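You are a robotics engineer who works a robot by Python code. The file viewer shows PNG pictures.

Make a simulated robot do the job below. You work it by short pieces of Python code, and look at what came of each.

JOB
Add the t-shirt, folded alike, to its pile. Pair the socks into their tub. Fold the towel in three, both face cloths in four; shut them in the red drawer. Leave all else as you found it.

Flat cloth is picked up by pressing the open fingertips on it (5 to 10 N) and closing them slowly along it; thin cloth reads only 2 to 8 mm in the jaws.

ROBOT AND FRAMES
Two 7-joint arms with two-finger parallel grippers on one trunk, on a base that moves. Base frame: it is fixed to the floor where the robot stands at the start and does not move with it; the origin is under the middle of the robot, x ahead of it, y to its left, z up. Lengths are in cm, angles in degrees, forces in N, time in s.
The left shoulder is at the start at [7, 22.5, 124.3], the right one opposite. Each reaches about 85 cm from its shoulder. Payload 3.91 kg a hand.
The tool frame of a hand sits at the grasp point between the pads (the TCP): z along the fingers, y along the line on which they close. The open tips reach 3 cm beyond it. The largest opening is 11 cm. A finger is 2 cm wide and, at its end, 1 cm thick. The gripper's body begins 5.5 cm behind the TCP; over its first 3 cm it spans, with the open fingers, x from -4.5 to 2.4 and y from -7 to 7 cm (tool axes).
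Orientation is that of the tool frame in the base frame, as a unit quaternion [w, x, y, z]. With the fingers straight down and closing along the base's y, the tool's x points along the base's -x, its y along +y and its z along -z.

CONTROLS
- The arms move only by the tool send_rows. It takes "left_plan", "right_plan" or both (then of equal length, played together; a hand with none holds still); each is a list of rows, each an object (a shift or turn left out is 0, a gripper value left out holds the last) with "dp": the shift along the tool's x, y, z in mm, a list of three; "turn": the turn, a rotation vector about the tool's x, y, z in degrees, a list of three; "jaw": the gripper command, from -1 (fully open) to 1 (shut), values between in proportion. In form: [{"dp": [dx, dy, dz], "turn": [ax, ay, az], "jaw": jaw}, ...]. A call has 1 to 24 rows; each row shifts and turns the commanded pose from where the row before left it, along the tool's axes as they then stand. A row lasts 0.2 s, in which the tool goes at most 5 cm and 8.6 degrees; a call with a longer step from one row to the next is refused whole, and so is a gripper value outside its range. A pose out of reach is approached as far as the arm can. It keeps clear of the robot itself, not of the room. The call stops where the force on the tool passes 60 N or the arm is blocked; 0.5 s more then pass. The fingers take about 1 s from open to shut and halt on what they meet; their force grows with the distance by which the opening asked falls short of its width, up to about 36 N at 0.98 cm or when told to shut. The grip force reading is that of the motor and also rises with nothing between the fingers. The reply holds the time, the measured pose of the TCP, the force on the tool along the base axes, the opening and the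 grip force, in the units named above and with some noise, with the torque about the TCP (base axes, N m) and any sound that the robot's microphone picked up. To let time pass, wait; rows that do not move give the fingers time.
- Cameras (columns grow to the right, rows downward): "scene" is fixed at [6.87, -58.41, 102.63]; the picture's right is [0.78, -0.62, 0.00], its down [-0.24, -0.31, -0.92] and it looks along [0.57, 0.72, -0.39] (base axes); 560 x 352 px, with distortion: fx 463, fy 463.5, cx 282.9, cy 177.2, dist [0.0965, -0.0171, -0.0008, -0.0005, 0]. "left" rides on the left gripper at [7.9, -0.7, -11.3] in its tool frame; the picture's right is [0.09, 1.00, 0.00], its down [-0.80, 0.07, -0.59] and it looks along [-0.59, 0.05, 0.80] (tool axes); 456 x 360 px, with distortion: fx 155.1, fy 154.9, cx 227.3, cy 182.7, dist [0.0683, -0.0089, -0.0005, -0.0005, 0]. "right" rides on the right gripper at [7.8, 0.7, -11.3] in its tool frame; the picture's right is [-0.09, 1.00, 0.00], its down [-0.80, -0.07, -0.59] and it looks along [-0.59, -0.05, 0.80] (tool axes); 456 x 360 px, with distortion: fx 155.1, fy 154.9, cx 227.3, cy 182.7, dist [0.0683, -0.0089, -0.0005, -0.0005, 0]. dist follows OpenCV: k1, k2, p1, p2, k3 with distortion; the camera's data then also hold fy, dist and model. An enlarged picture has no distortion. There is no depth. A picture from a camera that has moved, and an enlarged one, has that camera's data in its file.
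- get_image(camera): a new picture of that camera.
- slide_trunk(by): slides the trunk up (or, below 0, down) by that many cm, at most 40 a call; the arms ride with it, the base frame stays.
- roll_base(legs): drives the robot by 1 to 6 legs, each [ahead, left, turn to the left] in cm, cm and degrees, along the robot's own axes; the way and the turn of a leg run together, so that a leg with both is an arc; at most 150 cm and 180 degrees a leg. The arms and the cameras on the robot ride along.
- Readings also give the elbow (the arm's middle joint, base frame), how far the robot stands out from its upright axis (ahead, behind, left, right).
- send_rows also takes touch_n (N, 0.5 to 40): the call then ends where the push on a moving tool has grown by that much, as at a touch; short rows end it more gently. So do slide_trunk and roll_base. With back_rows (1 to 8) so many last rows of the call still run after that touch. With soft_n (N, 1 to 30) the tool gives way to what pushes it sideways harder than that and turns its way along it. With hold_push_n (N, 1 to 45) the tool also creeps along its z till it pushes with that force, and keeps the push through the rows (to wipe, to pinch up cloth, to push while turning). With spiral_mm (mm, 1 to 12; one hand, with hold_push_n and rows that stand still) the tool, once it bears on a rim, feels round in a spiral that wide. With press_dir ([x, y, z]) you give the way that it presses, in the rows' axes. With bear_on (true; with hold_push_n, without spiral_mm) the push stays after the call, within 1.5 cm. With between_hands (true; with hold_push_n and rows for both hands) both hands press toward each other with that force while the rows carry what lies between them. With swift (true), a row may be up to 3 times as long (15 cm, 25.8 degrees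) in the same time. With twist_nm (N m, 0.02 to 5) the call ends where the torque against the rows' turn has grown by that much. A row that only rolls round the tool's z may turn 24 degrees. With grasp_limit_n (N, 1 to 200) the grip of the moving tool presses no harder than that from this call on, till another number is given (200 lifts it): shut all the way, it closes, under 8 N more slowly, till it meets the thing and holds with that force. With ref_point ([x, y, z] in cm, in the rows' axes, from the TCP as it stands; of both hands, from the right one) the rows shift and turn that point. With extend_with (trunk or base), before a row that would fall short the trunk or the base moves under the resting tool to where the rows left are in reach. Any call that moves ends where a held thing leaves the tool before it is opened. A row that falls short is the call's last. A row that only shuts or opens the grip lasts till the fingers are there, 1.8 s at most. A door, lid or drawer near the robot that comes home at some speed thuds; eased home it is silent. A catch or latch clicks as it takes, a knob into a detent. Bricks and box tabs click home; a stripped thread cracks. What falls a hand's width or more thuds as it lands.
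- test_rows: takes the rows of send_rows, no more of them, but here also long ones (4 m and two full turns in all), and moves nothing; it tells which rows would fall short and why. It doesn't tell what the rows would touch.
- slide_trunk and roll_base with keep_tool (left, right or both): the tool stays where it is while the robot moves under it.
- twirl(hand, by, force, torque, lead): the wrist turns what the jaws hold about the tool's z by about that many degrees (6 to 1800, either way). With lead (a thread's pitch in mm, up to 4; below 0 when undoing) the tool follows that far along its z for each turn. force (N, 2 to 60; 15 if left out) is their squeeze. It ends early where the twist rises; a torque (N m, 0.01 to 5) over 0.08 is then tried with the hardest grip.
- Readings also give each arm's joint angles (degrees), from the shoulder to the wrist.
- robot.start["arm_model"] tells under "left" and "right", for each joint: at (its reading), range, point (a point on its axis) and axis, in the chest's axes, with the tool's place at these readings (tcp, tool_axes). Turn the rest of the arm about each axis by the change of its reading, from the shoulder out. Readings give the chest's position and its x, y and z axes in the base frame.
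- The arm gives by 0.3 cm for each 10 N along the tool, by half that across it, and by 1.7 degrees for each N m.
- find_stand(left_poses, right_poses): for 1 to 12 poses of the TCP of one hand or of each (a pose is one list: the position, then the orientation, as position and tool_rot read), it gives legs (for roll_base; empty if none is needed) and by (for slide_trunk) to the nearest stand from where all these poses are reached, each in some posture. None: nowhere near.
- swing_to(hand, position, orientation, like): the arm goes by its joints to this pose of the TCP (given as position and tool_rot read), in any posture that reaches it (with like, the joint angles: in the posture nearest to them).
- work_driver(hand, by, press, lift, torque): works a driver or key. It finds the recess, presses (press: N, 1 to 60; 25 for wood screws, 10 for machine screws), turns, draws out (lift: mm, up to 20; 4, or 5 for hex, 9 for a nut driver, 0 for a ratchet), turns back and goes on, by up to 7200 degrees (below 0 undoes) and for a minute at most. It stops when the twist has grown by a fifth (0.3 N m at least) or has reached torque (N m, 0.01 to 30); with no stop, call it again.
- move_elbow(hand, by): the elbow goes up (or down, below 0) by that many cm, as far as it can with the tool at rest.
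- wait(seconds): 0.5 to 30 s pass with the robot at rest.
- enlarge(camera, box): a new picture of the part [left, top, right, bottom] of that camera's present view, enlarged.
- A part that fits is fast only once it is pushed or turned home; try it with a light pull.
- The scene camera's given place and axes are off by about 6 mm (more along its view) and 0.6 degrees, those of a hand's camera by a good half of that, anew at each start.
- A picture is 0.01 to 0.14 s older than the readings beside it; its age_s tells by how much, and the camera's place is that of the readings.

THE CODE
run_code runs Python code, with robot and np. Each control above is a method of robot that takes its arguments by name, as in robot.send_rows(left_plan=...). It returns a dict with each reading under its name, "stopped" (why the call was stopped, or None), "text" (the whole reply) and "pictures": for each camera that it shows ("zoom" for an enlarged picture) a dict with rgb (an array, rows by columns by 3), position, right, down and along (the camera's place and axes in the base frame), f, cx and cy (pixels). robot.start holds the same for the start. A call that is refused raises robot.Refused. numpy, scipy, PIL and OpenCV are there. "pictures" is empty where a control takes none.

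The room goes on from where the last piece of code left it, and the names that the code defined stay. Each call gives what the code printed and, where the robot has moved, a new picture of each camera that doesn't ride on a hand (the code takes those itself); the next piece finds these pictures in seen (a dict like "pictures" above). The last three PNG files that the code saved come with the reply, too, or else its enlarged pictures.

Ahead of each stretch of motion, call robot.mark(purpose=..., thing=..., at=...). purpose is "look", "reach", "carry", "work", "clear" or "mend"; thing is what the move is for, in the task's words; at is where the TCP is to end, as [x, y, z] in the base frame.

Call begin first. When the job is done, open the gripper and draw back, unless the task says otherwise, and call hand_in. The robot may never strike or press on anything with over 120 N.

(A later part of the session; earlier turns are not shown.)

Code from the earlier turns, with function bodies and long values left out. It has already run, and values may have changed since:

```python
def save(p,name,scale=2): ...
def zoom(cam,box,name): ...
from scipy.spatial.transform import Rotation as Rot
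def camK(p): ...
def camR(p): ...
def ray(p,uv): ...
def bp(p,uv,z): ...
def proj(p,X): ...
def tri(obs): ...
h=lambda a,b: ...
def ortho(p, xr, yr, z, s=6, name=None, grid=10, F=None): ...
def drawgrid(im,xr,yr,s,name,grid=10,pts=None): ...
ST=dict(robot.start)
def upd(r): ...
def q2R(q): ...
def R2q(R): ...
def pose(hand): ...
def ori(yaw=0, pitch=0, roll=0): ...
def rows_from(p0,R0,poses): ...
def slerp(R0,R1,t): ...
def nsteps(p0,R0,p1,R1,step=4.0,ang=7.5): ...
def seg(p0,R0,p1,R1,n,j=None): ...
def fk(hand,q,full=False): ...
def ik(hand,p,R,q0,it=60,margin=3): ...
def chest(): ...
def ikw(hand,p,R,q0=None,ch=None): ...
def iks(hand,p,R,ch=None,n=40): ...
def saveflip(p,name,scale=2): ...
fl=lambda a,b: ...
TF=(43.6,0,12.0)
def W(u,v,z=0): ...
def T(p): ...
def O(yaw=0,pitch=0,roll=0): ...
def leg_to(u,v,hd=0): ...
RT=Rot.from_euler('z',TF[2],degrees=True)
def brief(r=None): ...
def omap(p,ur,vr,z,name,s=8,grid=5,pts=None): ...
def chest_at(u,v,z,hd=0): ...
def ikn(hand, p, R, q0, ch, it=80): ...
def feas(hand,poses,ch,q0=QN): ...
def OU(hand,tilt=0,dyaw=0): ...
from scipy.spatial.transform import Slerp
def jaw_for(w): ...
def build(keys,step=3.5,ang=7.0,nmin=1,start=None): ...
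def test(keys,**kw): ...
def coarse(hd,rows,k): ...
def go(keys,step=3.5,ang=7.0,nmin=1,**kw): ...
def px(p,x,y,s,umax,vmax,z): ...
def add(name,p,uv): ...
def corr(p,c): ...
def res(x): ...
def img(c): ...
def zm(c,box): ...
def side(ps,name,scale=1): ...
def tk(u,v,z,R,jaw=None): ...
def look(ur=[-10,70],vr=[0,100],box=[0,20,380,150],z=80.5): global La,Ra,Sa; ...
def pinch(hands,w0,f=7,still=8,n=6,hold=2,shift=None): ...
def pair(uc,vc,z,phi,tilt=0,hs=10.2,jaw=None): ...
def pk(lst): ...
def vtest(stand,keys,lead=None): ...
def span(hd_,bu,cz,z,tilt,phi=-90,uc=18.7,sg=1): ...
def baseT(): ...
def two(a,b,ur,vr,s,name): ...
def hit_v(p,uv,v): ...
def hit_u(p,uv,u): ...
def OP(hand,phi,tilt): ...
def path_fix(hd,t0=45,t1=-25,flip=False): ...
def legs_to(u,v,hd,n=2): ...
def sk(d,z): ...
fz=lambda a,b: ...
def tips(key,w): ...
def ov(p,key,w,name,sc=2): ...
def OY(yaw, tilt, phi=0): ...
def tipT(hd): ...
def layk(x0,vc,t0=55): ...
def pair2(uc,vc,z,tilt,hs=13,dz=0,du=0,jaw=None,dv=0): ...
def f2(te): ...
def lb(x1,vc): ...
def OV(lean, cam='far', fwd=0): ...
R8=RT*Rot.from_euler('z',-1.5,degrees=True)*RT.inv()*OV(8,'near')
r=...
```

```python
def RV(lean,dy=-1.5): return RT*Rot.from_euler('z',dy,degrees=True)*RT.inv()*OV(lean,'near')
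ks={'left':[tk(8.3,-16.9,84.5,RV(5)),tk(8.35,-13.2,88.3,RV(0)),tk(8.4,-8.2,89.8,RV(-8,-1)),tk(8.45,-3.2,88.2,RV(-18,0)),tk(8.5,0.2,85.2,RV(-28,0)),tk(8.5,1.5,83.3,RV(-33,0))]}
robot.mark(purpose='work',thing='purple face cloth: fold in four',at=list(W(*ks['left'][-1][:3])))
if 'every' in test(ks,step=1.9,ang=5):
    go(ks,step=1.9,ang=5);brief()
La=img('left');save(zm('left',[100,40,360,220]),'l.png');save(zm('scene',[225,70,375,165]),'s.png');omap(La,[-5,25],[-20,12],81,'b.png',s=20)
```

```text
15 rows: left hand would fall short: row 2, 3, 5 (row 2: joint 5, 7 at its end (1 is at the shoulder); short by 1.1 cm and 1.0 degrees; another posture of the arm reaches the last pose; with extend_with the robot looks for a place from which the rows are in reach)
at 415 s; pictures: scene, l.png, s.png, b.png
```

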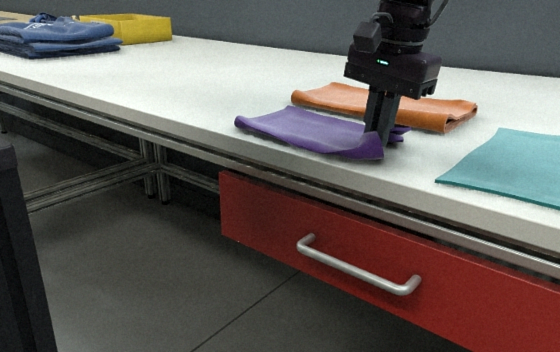

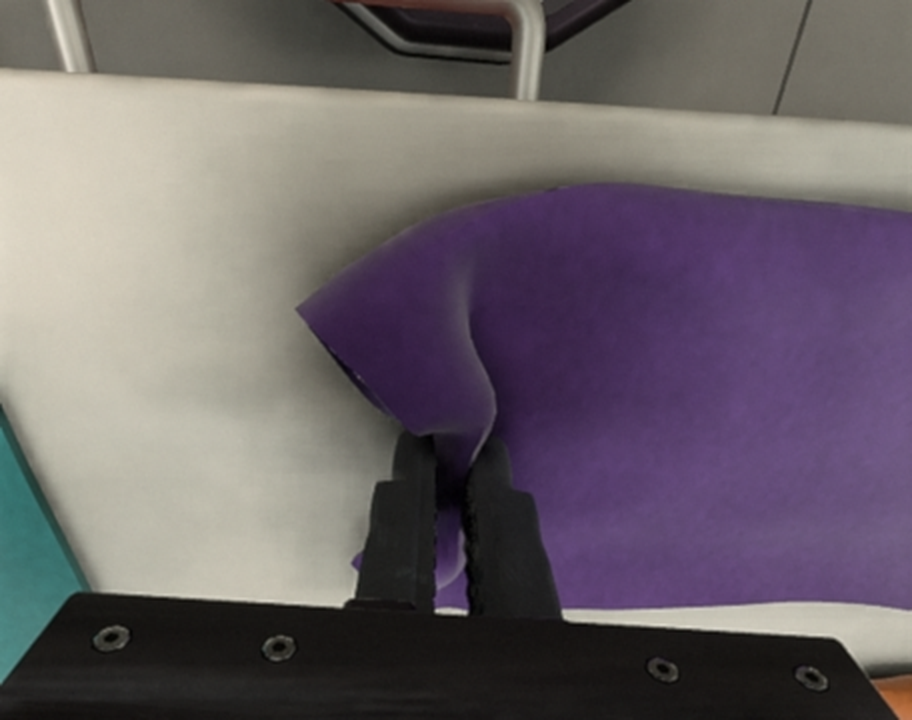

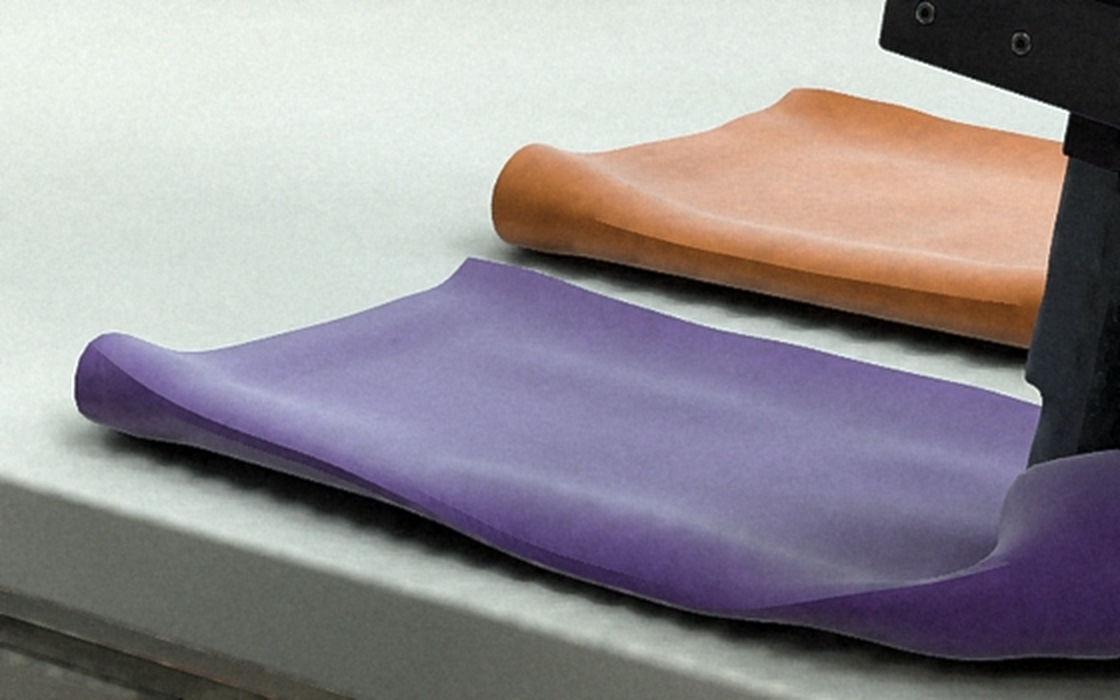

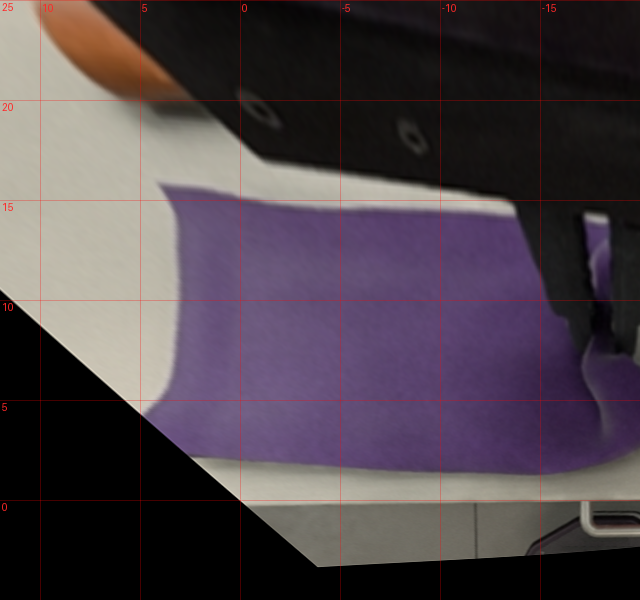

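```python
def RV(lean,dy=-1.5,fwd=0): return RT*Rot.from_euler('z',dy,degrees=True)*RT.inv()*OV(lean,'near',fwd)
ks={'left':[tk(8.3,-16.9,84.5,RV(0,-4,4)),tk(8.35,-13.4,88.1,RV(-8,-5,7)),tk(8.4,-8.6,89.5,RV(-16,-4,7)),tk(8.45,-3.8,88,RV(-23,-2,5)),tk(8.5,-0.5,85.2,RV(-29,0,2)),tk(8.5,0.8,83.3,RV(-33,0))]}
robot.mark(purpose='work',thing='purple face cloth: fold in four',at=list(W(*ks['left'][-1][:3])))
if 'every' in test(ks,step=1.9,ang=5):
    go(ks,step=1.9,ang=5);brief()
La=img('left');save(zm('left',[100,40,360,220]),'l.png');save(zm('scene',[225,70,375,165]),'s.png');omap(La,[-5,25],[-20,12],81,'b.png',s=20)
```

```text
15 rows: every row is in reach
EXTRA ["left joints allow a turn about the tool's z of: [320.0, -40.0]"]
t=419.2 stopped=None
 left T=[ 8.49  2.47 85.42] z=[ 0.   -0.54 -0.84] y=[-0.01  0.84 -0.54] F=[ 3.   -0.33  3.  ] open=0.77 grip=20.1 j=[ 62  58 -89 112 -49   0 136]
 right T=[  7.54 -45.05  90.98] z=[ 0.11 -0.   -0.99] y=[-0.99  0.   -0.11] F=[-1.13 -2.42 -0.6 ] open=4.22 grip=0.0 j=[ 110   84 -125  119  -70   -9   33]
 baseT=[-30.75  -7.5 ] hd=0.1 chestz=124.0
at 419 s; pictures: scene, l.png, s.png, b.png
```

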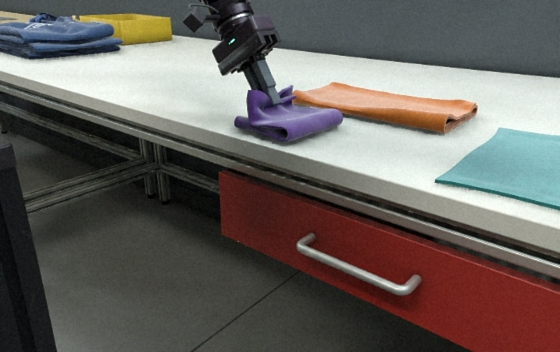

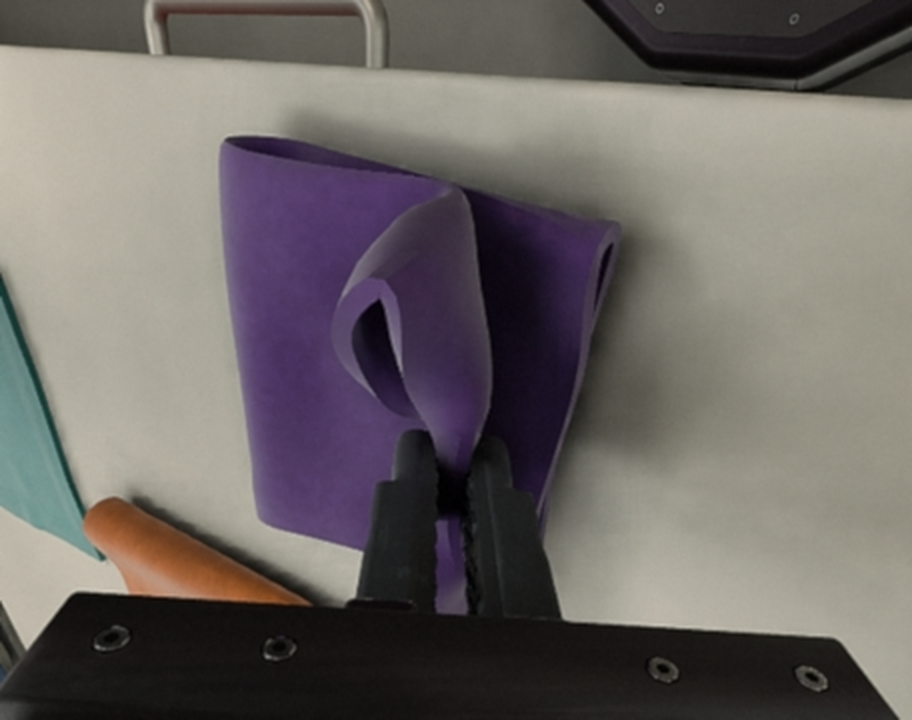

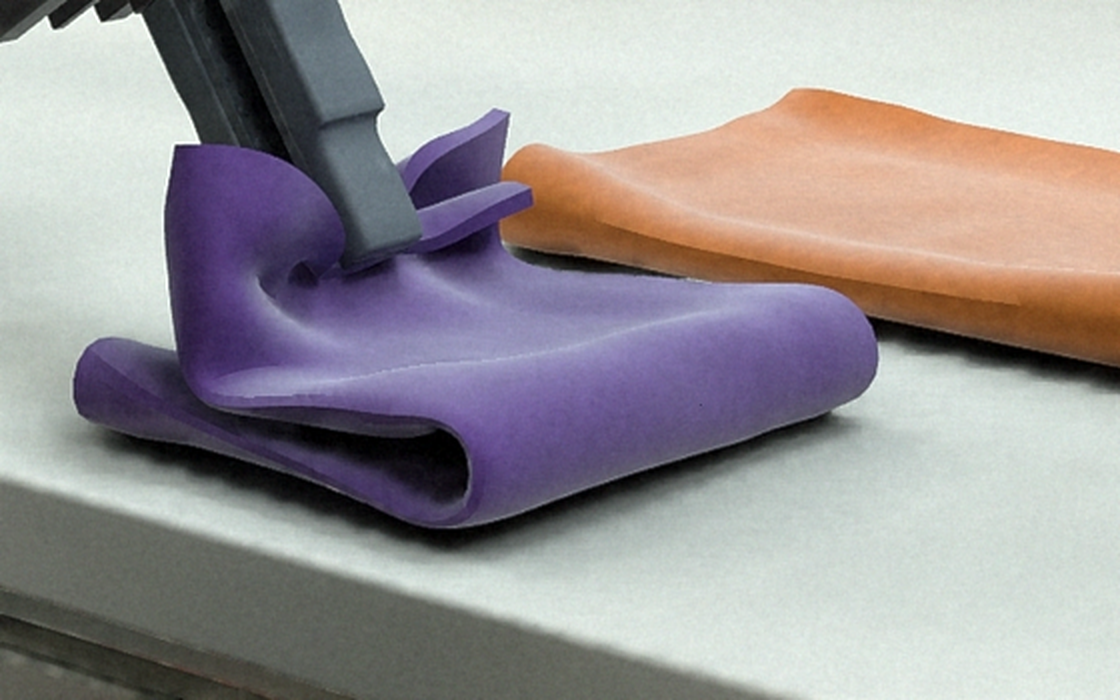

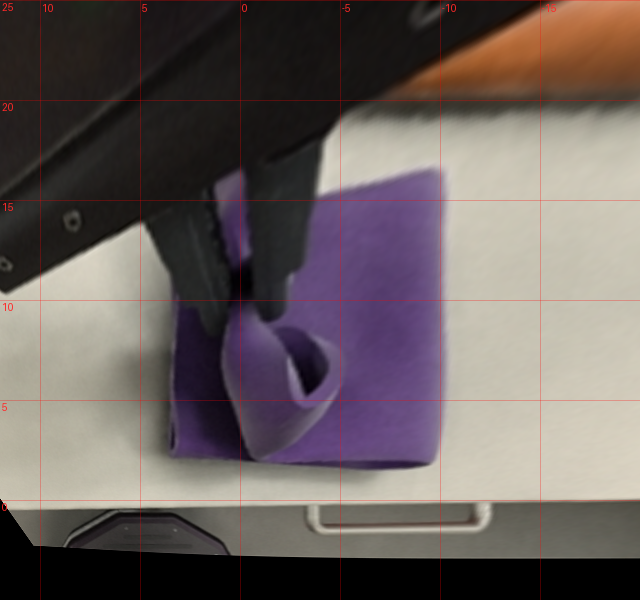

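```python
robot.mark(purpose='clear',thing='purple face cloth',at=list(W(*tk(8.5,6,88,RV(-15,0))[:3])))
go({'left':[tk(8.5,1.3,83.7,RV(-33,0),jaw_for(2.8))]},nmin=3)
go({'left':[tk(8.5,4.6,84.3,RV(-27,0)),tk(8.5,7,88,RV(-15,0))]},step=1.5,ang=6);brief()
La=img('left');save(zm('left',[80,40,340,220]),'l.png');save(zm('scene',[225,70,375,165]),'s.png');omap(La,[-5,25],[-20,12],81.5,'b.png',s=20)
```

```text
EXTRA ["left joints allow a turn about the tool's z of: [320.0, -40.0]"]
EXTRA ["left joints allow a turn about the tool's z of: [320.0, -20.0]"]
t=421.8 stopped=None
 left T=[ 8.47  7.85 90.96] z=[-0.   -0.26 -0.97] y=[ 0.    0.97 -0.26] F=[ 0.62 -0.95  0.4 ] open=2.84 grip=0.0 j=[ 75  58 -88 119 -72  -4 148]
 right T=[  7.52 -45.07  90.96] z=[ 0.11 -0.   -0.99] y=[-0.99  0.   -0.11] F=[-1.55 -2.02  0.2 ] open=4.22 grip=0.0 j=[ 110   84 -125  119  -70   -9   33]
 baseT=[-30.75  -7.5 ] hd=0.1 chestz=124.1
at 422 s; pictures: scene, l.png, s.png, b.png
```

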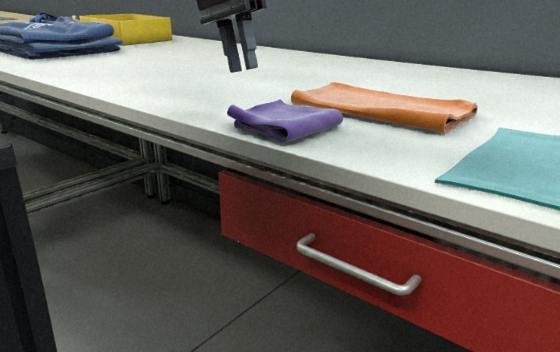

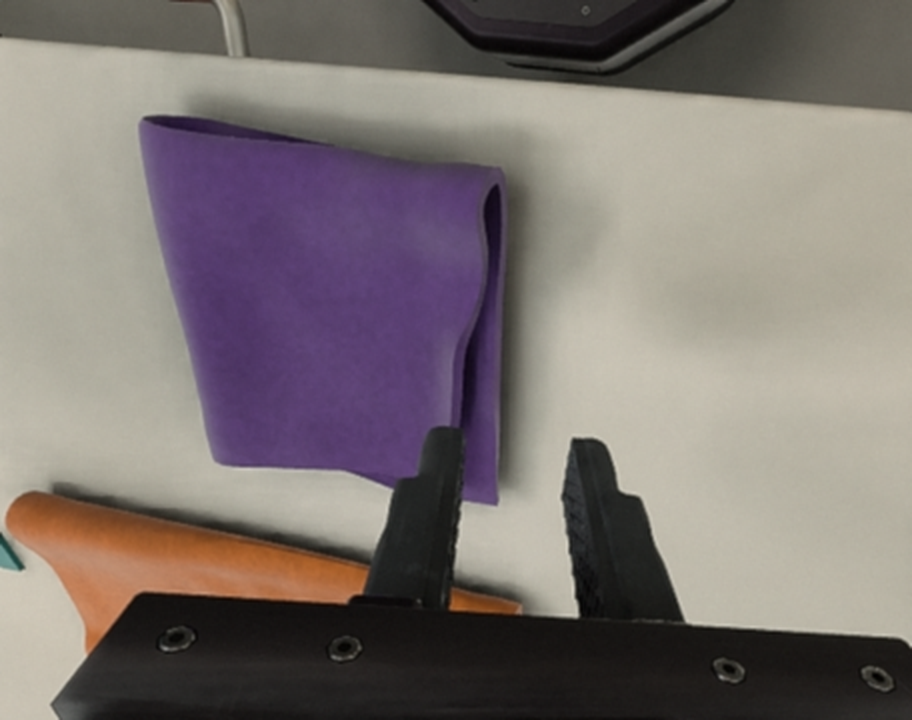

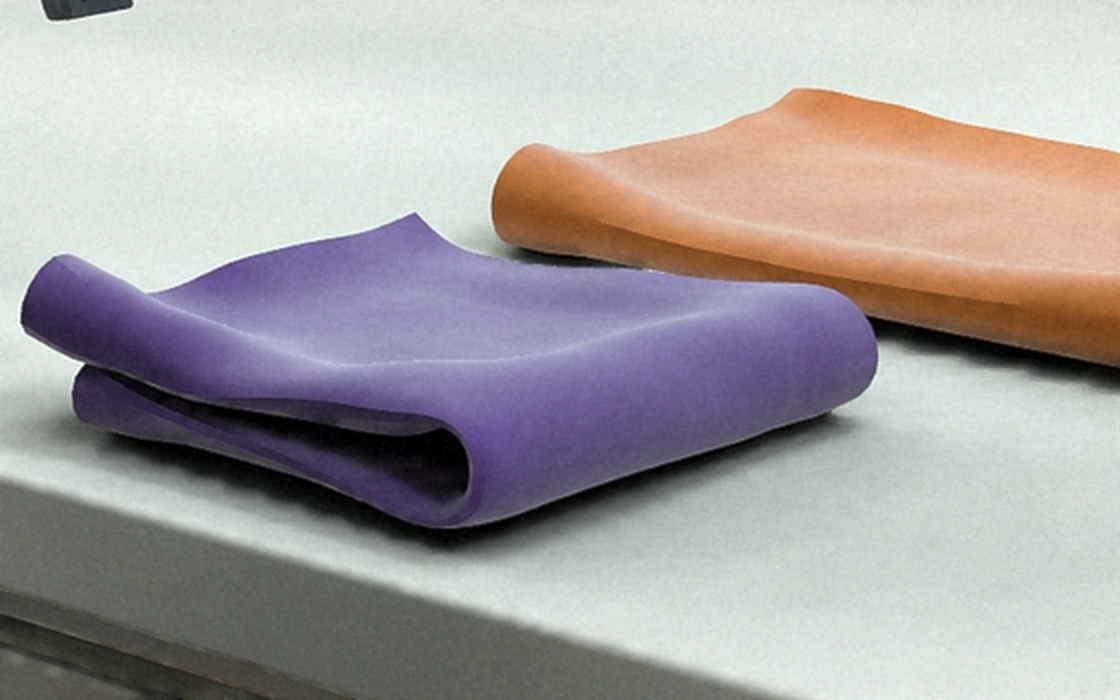

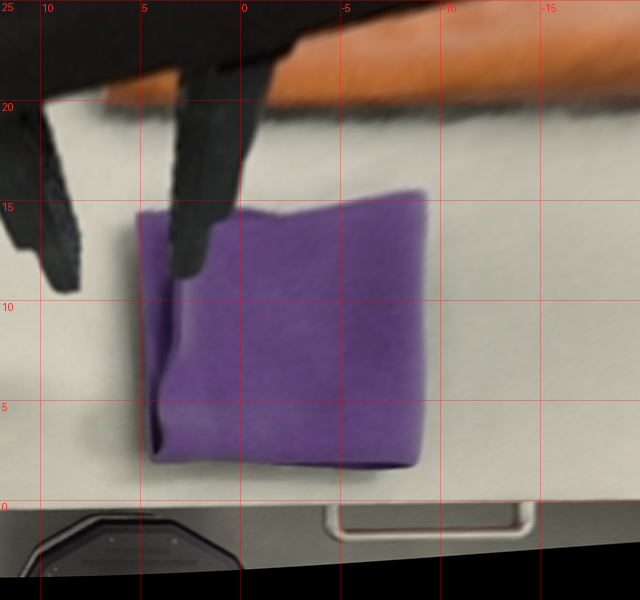

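```python
Ra=img('right');save(Ra,'r.png');omap(Ra,[-8,36],[-64,-22],80.4,'b.png',s=16)
cam=np.array([6.87,-58.41,102.63]);print(proj(Ra,cam),proj(La,cam),T(cam))
print([ (k,v) for k,v in ST.items() if 'stand' in k or 'reach' in k or 'out' in k])
```

```text
[[-1000. -1000.]] [[-1000. -1000.]] [-48.07 -49.5  102.63]
[('stands out', [45.0, 26.0, 53.0, 59.0]), ("right joints allow a turn about the tool's z of", [140.0, -200.0]), ("left joints allow a turn about the tool's z of", [320.0, -20.0]), ('left hand out of reach, approached as far as the arm can', 'row 12 (row 12: joint 5, 7 at its end (1 is at the shoulder); short by 0.5 cm and 1.0 degrees)')]
at 422 s; pictures: r.png, b.png
```

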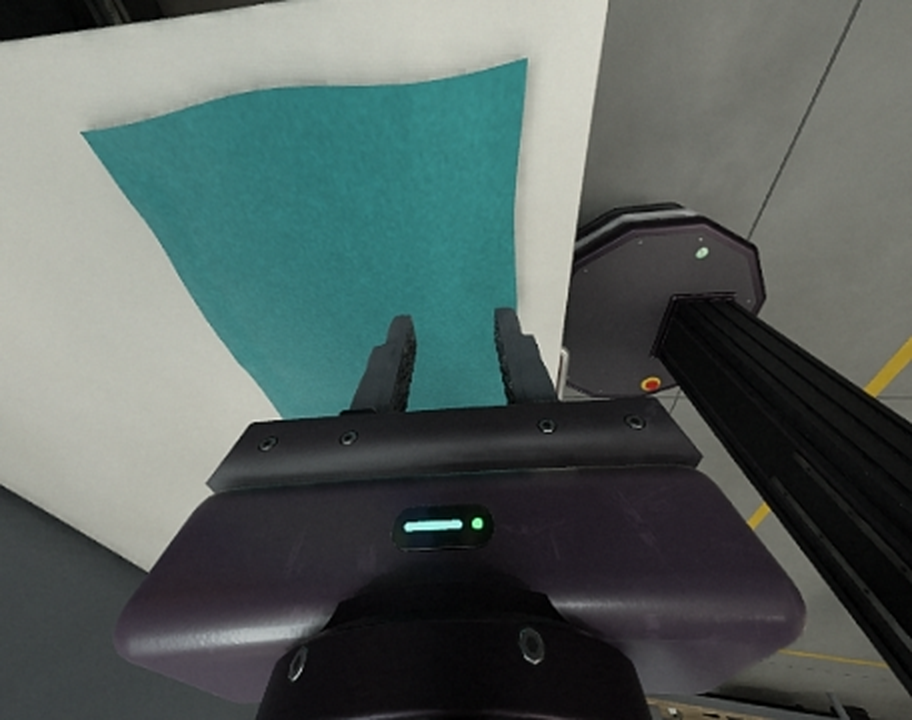

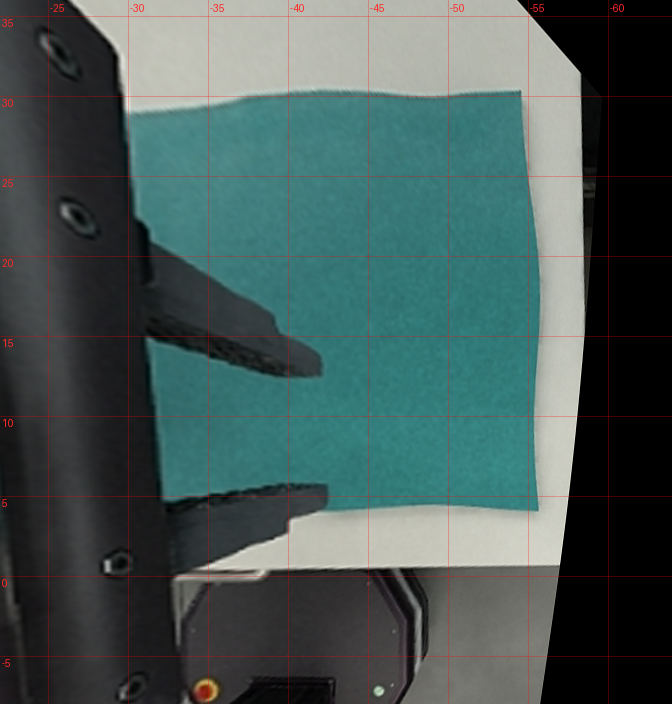

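```python
def tp(s,z,tilt,jaw=None):
    # s: distance from the near hem along the cloth
    Rz=Rot.from_euler('z',2.5,degrees=True)
    return {'left':tk(2.85+s,-31.65+s*.039,z,OP('left',2.5,tilt),jaw),'right':tk(4.2+s*.997,-53.75+s*.039,z,OP('right',2.5,tilt),jaw)}
t1=pk([tp(1.3,86,6),tp(1.3,80.2,6),tp(8,88,0),tp(13.5,89.5,-6),tp(24,82.3,-30),tp(27,83.7,-18)])
def RW(lean,cam='near',fwd=0,dy=2.5): return RT*Rot.from_euler('z',dy,degrees=True)*RT.inv()*OV(lean,cam,fwd)
t2={'right':[tk(23,-30.5,87,RW(-8)),tk(23,-30.5,80.2,RW(-8)),tk(23,-42,89.5,RW(12)),tk(23.7,-53,83,RW(33))]}
for st in[(-22,-28,-12,124),(-22,-30,-5,124),(-20,-30,-10,124),(-23,-32,-10,124),(-24,-32,-15,124),(-20,-28,-15,124),(-22,-34,0,124)]:
    print(st,round(np.hypot(st[0]-3,st[1]+54),1),vtest(st,t1),'|',vtest(st,t2))
```

```text
(-22, -28, -12, 124) 36.1 right [4, 5] (joint 3 at its end (1 is at the shoulder); sh) | right [1] (the arm would meet the other arm; short by 5.)
(-22, -30, -5, 124) 34.7 right [4] (joint 3, 5 at its end (1 is at the shoulder);) | ok
(-20, -30, -10, 124) 33.2 right [4] (joint 3, 5 at its end (1 is at the shoulder);) | right [1] (the arm would meet the other arm; short by 6.)
(-23, -32, -10, 124) 34.1 right [4, 5] (joint 3 at its end (1 is at the shoulder); sh) | right [1, 2] (the arm would meet the other arm; short by 6.)
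(-24, -32, -15, 124) 34.8 right [4, 5] (joint 3 at its end (1 is at the shoulder); sh) | right [0, 1, 2] (the arm would meet the other arm; short by 6.)
(-20, -28, -15, 124) 34.7 right [4, 5] (joint 3, 5 at its end (1 is at the shoulder);) | right [0, 1, 2] (the arm would meet the other arm; short by 1.)
(-22, -34, 0, 124) 32.0 left [4] (joint 3 at its end (1 is at the shoulder); sh) | ok
at 422 s; pictures: scene
```

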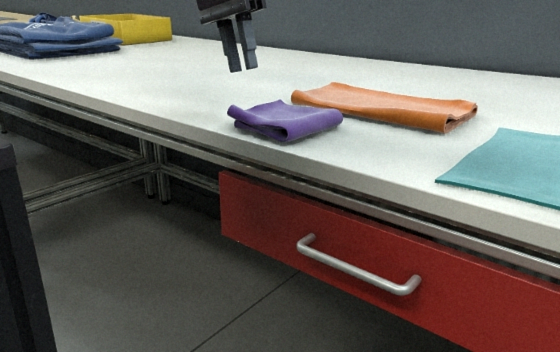

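```python
for te in(-30,-25):
  t1=pk([tp(1.3,86,6),tp(1.3,80.2,6),tp(8,88,0),tp(13.5,89.5,-6),tp(24,82.3,te),tp(27,83.7,-15)])
  for st in[(-20,-30,-3,124),(-19,-30,0,124),(-20.5,-31,0,124),(-21,-30,-3,124),(-22,-31,-2,124)]:
    print(te,st,round(np.hypot(st[0]-3,st[1]+54),1),vtest(st,t1),'|',vtest(st,t2))
```

```text
-30 (-20, -30, -3, 124) 33.2 ok | ok
-30 (-19, -30, 0, 124) 32.6 right [0] (joint 4 at its end (1 is at the shoulder); sh) | ok
-30 (-20.5, -31, 0, 124) 32.9 right [0] (joint 4 at its end (1 is at the shoulder); sh) | ok
-30 (-21, -30, -3, 124) 33.9 ok | ok
-30 (-22, -31, -2, 124) 34.0 right [4] (joint 3, 5 at its end (1 is at the shoulder);) | ok
-25 (-20, -30, -3, 124) 33.2 ok | ok
-25 (-19, -30, 0, 124) 32.6 right [0] (joint 4 at its end (1 is at the shoulder); sh) | ok
-25 (-20.5, -31, 0, 124) 32.9 right [0] (joint 4 at its end (1 is at the shoulder); sh) | ok
-25 (-21, -30, -3, 124) 33.9 ok | ok
-25 (-22, -31, -2, 124) 34.0 ok | ok
at 422 s; pictures: scene
```

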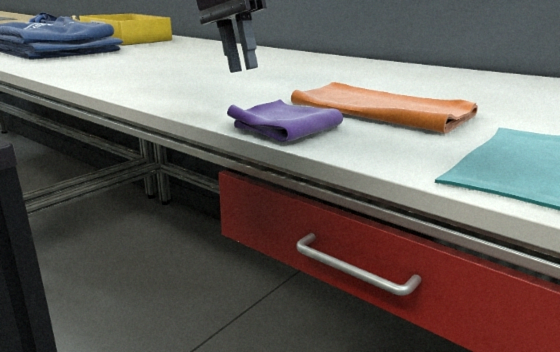

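```python
def asif(stand,key):
    """key (table frame) as it must be now so that it becomes key after driving to stand=(u,v,hd)"""
    u0,v0,h0=baseT();M=Rot.from_euler('z',h0-stand[2],degrees=True)
    p=M.apply([key[0]-stand[0],key[1]-stand[1],0])
    return (u0+p[0],v0+p[1],key[2],M*key[3],key[4] if len(key)>4 else None)
st=(-21,-30,-3);hv=tp(1.3,86.5,6,jaw_for(4.4))
ks={hd:[asif(st,hv[hd])] for hd in hv}
robot.mark(purpose='reach',thing='near corners of the teal face cloth',at=list(W(*tp(1.3,80.4,6)['left'][:3])))
if 'every' in test(ks,step=3,ang=8):
    go(ks,step=3,ang=8)
    r=upd(robot.roll_base(legs=[leg_to(*st)]));print(r['stopped']);brief()
La=img('left'); Ra=img('right');side([La,Ra],'a.png',1.4)
two(ortho(La,[-3,35],[-62,-22],80.4,15,F=TF),ortho(Ra,[-3,35],[-62,-22],80.4,15,F=TF),[-3,35],[-62,-22],15,'b.png')
```

```text
11 rows: every row is in reach
EXTRA ["left joints allow a turn about the tool's z of: [250.0, -40.0]", "right joints allow a turn about the tool's z of: [100.0, -240.0]"]
None
t=427.5 stopped=None
 left T=[  3.9  -31.8   89.48] z=[ 0.1   0.   -0.99] y=[0.99 0.04 0.1 ] F=[0.65 0.17 1.3 ] open=4.42 grip=0.0 j=[  98    1 -114  127  -70  -12  129]
 right T=[  5.21 -53.73  89.42] z=[ 0.11  0.   -0.99] y=[-0.99 -0.03 -0.11] F=[-1.23 -1.48 -0.8 ] open=4.22 grip=0.0 j=[  98   65 -124  144  -68  -25   68]
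 baseT=[-20.91 -30.13] hd=-3.3 chestz=124.1
at 427 s; pictures: scene, a.png, b.png
```

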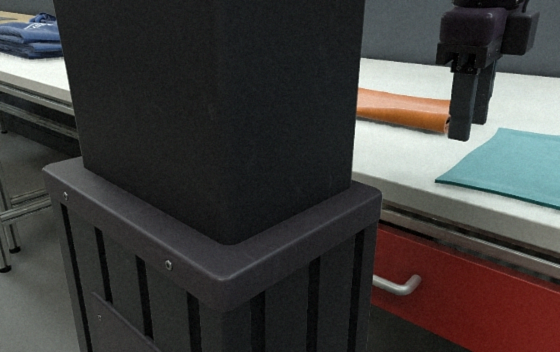

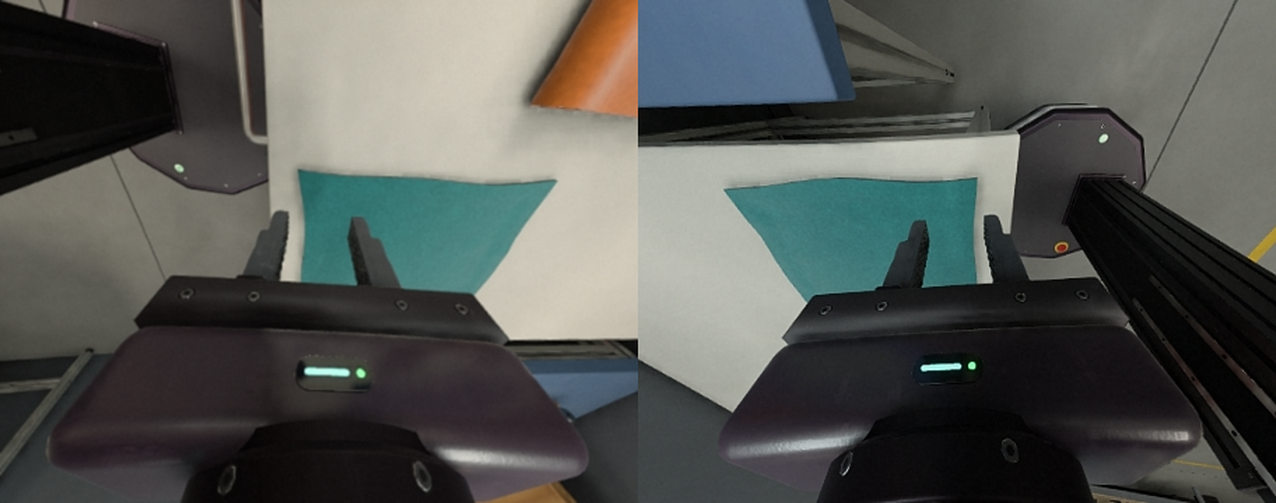

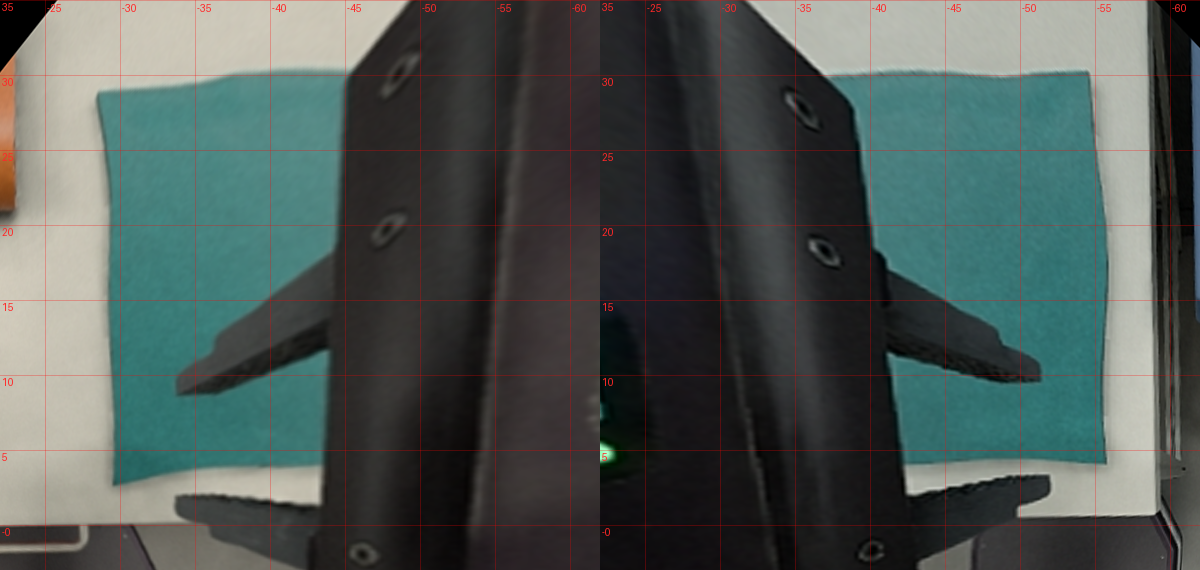

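```python
def tp(s,z,tilt,jaw=None):
    return {'left':tk(2.95+s*.997,-31.45+s*.046,z,OP('left',2.5,tilt),jaw),'right':tk(4.2+s*.997,-53.9+s*.046,z,OP('right',2.5,tilt),jaw)}
if 'every' in test(pk([tp(1.3,80.2,6),tp(3.3,80.2,6)]),step=1.7):
    go(pk([tp(1.3,80.9,6)]),step=1.6)
    pinch(['left','right'],4.35,f=8,still=5,n=7,shift={'left':(2.0,0.09),'right':(2.0,0.09)})
    print(tipT('left'),tipT('right'))
zl=zm('left',[170,110,290,220]);zr=zm('right',[170,110,290,220]);side([zl,zr],'a.png',1.4);save(zm('scene',[400,110,560,210]),'s.png')
```

```text
5 rows: every row is in reach
EXTRA ["left joints allow a turn about the tool's z of: [170.0, -50.0]", "right joints allow a turn about the tool's z of: [110.0, -230.0]"]
[]
t=432.2 stopped=None
 left T=[  5.86 -31.32  83.2 ] z=[ 0.1  -0.   -0.99] y=[0.99 0.04 0.1 ] F=[-0.77 -0.25  8.  ] open=0.44 grip=33.0 j=[  91    2 -122  119  -63  -20  119]
 right T=[  7.23 -53.74  83.24] z=[ 0.11  0.01 -0.99] y=[-0.99 -0.05 -0.11] F=[-2.68 -1.07  6.1 ] open=0.81 grip=6.7 j=[  86   62 -123  132  -58  -30   56]
 baseT=[-20.91 -30.12] hd=-3.3 chestz=124.1
[  6.17 -31.32  80.22] [  7.55 -53.71  80.26]
at 432 s; pictures: scene, a.png, s.png
```

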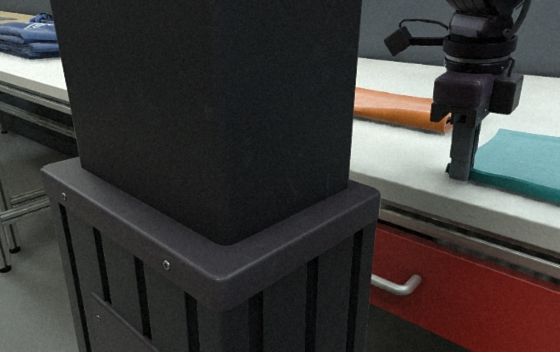

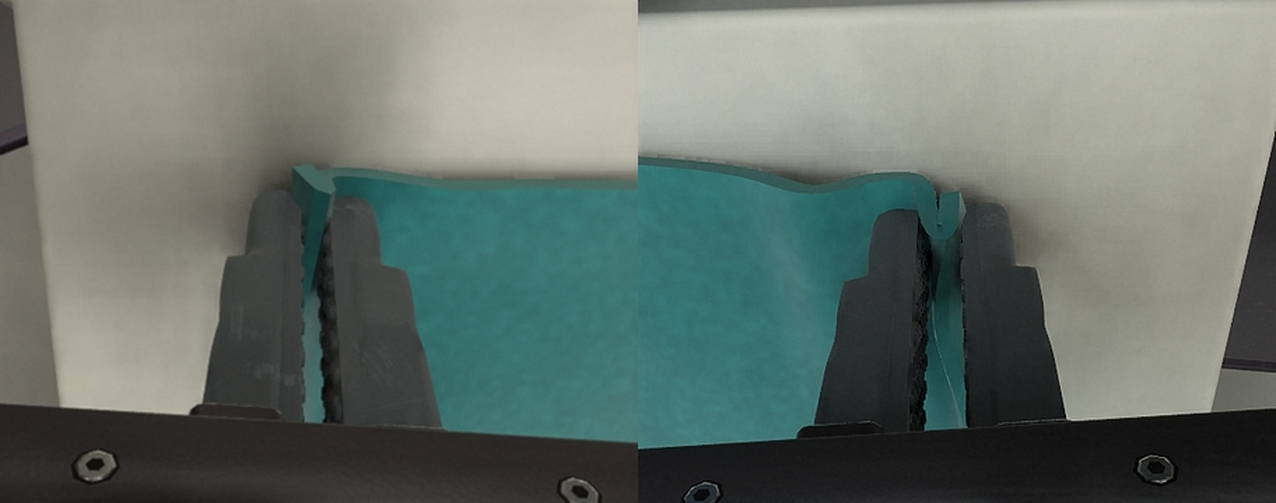

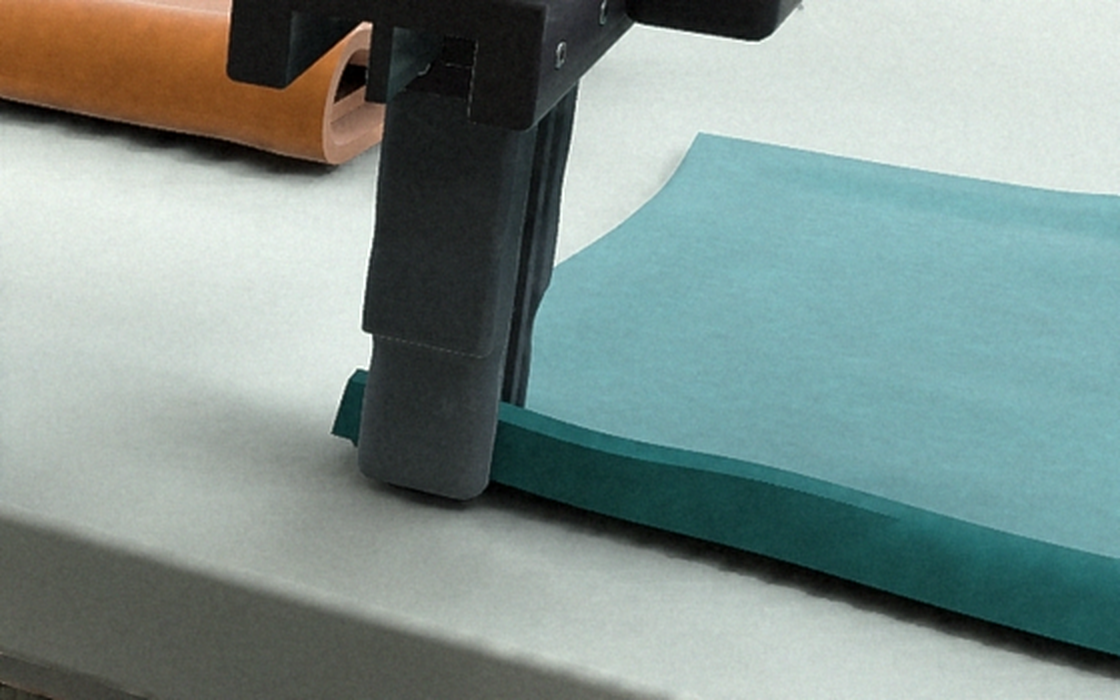

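```python
for te in(-30,-26,-22):
    ks=pk([tp(4.5,83.6,5),tp(8.3,87.5,0),tp(13.5,89.1,-7),tp(18.5,87.5,-16),tp(22.2,84.2,te+4),tp(23.6,82.4,te)])
    if 'every' in test(ks,step=2.1,ang=5): break
else: ks=None
if ks:
    robot.mark(purpose='work',thing='teal face cloth: fold in half',at=list(W(*ks['left'][-1][:3])))
    go(ks,step=2.1,ang=5);brief()
La=img('left'); Ra=img('right');side([zm('left',[140,100,320,230]),zm('right',[140,100,320,230])],'a.png',1.4);save(zm('scene',[420,90,560,178]),'s.png')
two(ortho(La,[10,35],[-62,-22],80.7,15,F=TF),ortho(Ra,[10,35],[-62,-22],80.7,15,F=TF),[10,35],[-62,-22],15,'b.png')
```

```text
14 rows: every row is in reach
EXTRA ["left joints allow a turn about the tool's z of: [240.0, -130.0]", "right joints allow a turn about the tool's z of: [150.0, -190.0]"]
t=436.4 stopped=None
 left T=[ 28.1  -30.35  84.76] z=[-0.5  -0.01 -0.87] y=[ 0.87  0.04 -0.5 ] F=[ 1.02 -0.01  1.1 ] open=0.42 grip=32.4 j=[  88  -10 -138   43  -70   58   58]
 right T=[ 29.55 -52.8   84.81] z=[-0.5  -0.02 -0.87] y=[-0.87 -0.03  0.5 ] F=[-1.92 -1.33  2.6 ] open=0.42 grip=35.8 j=[  85   -1 -145   34  -84   56   19]
 baseT=[-20.91 -30.12] hd=-3.3 chestz=124.1
at 436 s; pictures: scene, a.png, s.png, b.png
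```

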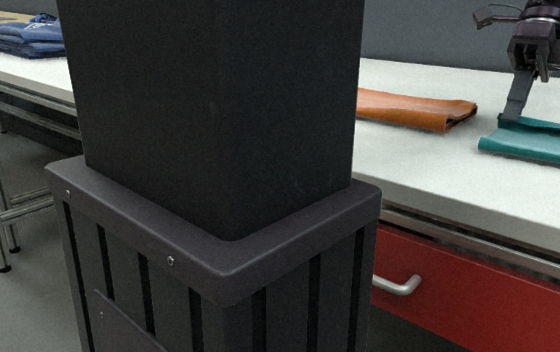

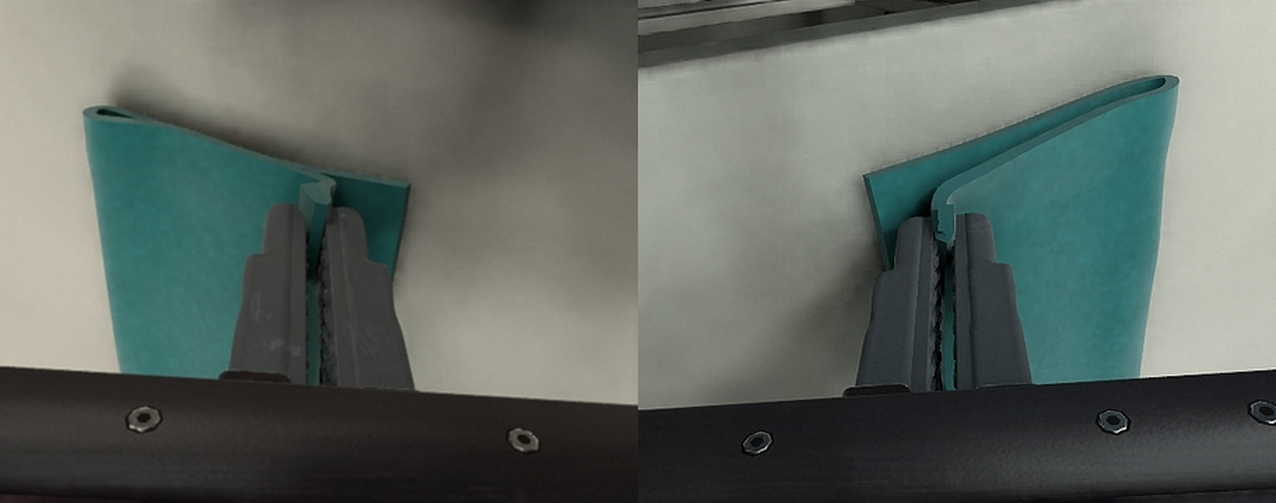

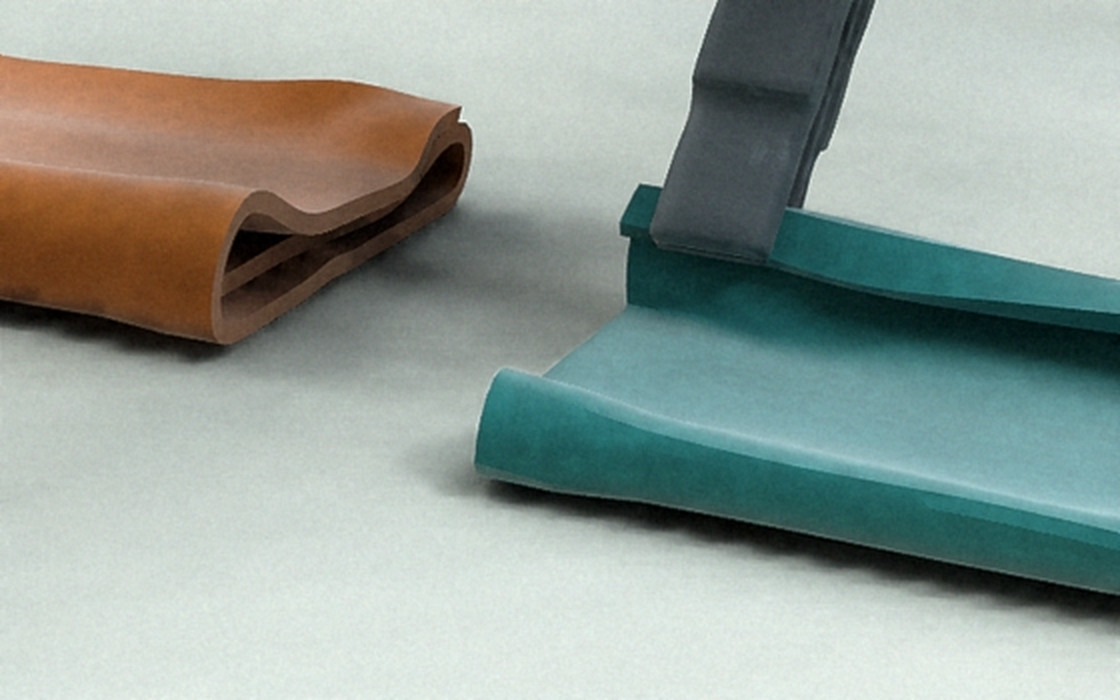

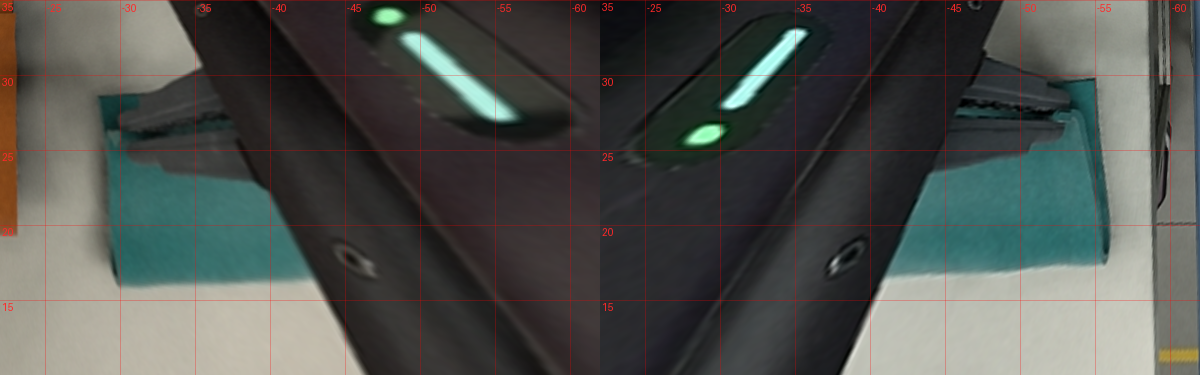

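```python
Rg=RW(-8)
mid=Slerp([0,1],Rot.concatenate([OP('right',2.5,-18),Rg]))(.35)
k_open=pk([tp(23.6,82.8,-28,jaw_for(2.0))]);k_br=pk([tp(26.7,83.8,-18,jaw_for(2.6))])
ks={'left':[tk(27,-21,91,OU('left',0),jaw_for(4)),tk(17,-5,95,OU('left',15),jaw_for(4.4))],'right':[tk(28.5,-48,89,mid,jaw_for(4)),tk(23,-31.2,86.5,Rg,jaw_for(5))]}
if 'every' in test({hd:k_br[hd]+ks[hd] for hd in ks},step=3,ang=8):
    robot.mark(purpose='clear',thing='teal face cloth',at=list(W(*k_br['right'][0][:3])))
    go(k_open,nmin=3);go(k_br,step=1.6,ang=6)
    robot.mark(purpose='reach',thing='left end of the teal face cloth',at=list(W(*ks['right'][-1][:3])))
    go(ks,step=3,ang=8);brief()
Ra=img('right');save(Ra,'r.png');save(zm('scene',[420,90,560,178]),'s.png')
omap(Ra,[10,36],[-62,-20],81,'b.png',s=20)
```

```text
14 rows: every row is in reach
EXTRA ["left joints allow a turn about the tool's z of: [250.0, -120.0]", "right joints allow a turn about the tool's z of: [140.0, -210.0]"]
EXTRA ["left joints allow a turn about the tool's z of: [250.0, -120.0]", "right joints allow a turn about the tool's z of: [140.0, -220.0]"]
EXTRA ["left joints allow a turn about the tool's z of: [230.0, -100.0]", "right joints allow a turn about the tool's z of: [0.0, -190.0]"]
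t=442.9 stopped=None
 left T=[16.21 -4.99 97.9 ] z=[ 0.26 -0.   -0.97] y=[ 0.97 -0.    0.26] F=[0.67 0.27 0.7 ] open=4.22 grip=0.0 j=[ 127   78 -130  141  -75  -12   64]
 right T=[ 22.8  -30.87  89.43] z=[ 0.   -0.14 -0.99] y=[-0.05  0.99 -0.14] F=[-3.59 -1.49  0.5 ] open=5.02 grip=0.1 j=[  97   -1 -114   86  -74    7  170]
 baseT=[-20.91 -30.13] hd=-3.3 chestz=124.1
at 443 s; pictures: scene, r.png, s.png, b.png
```

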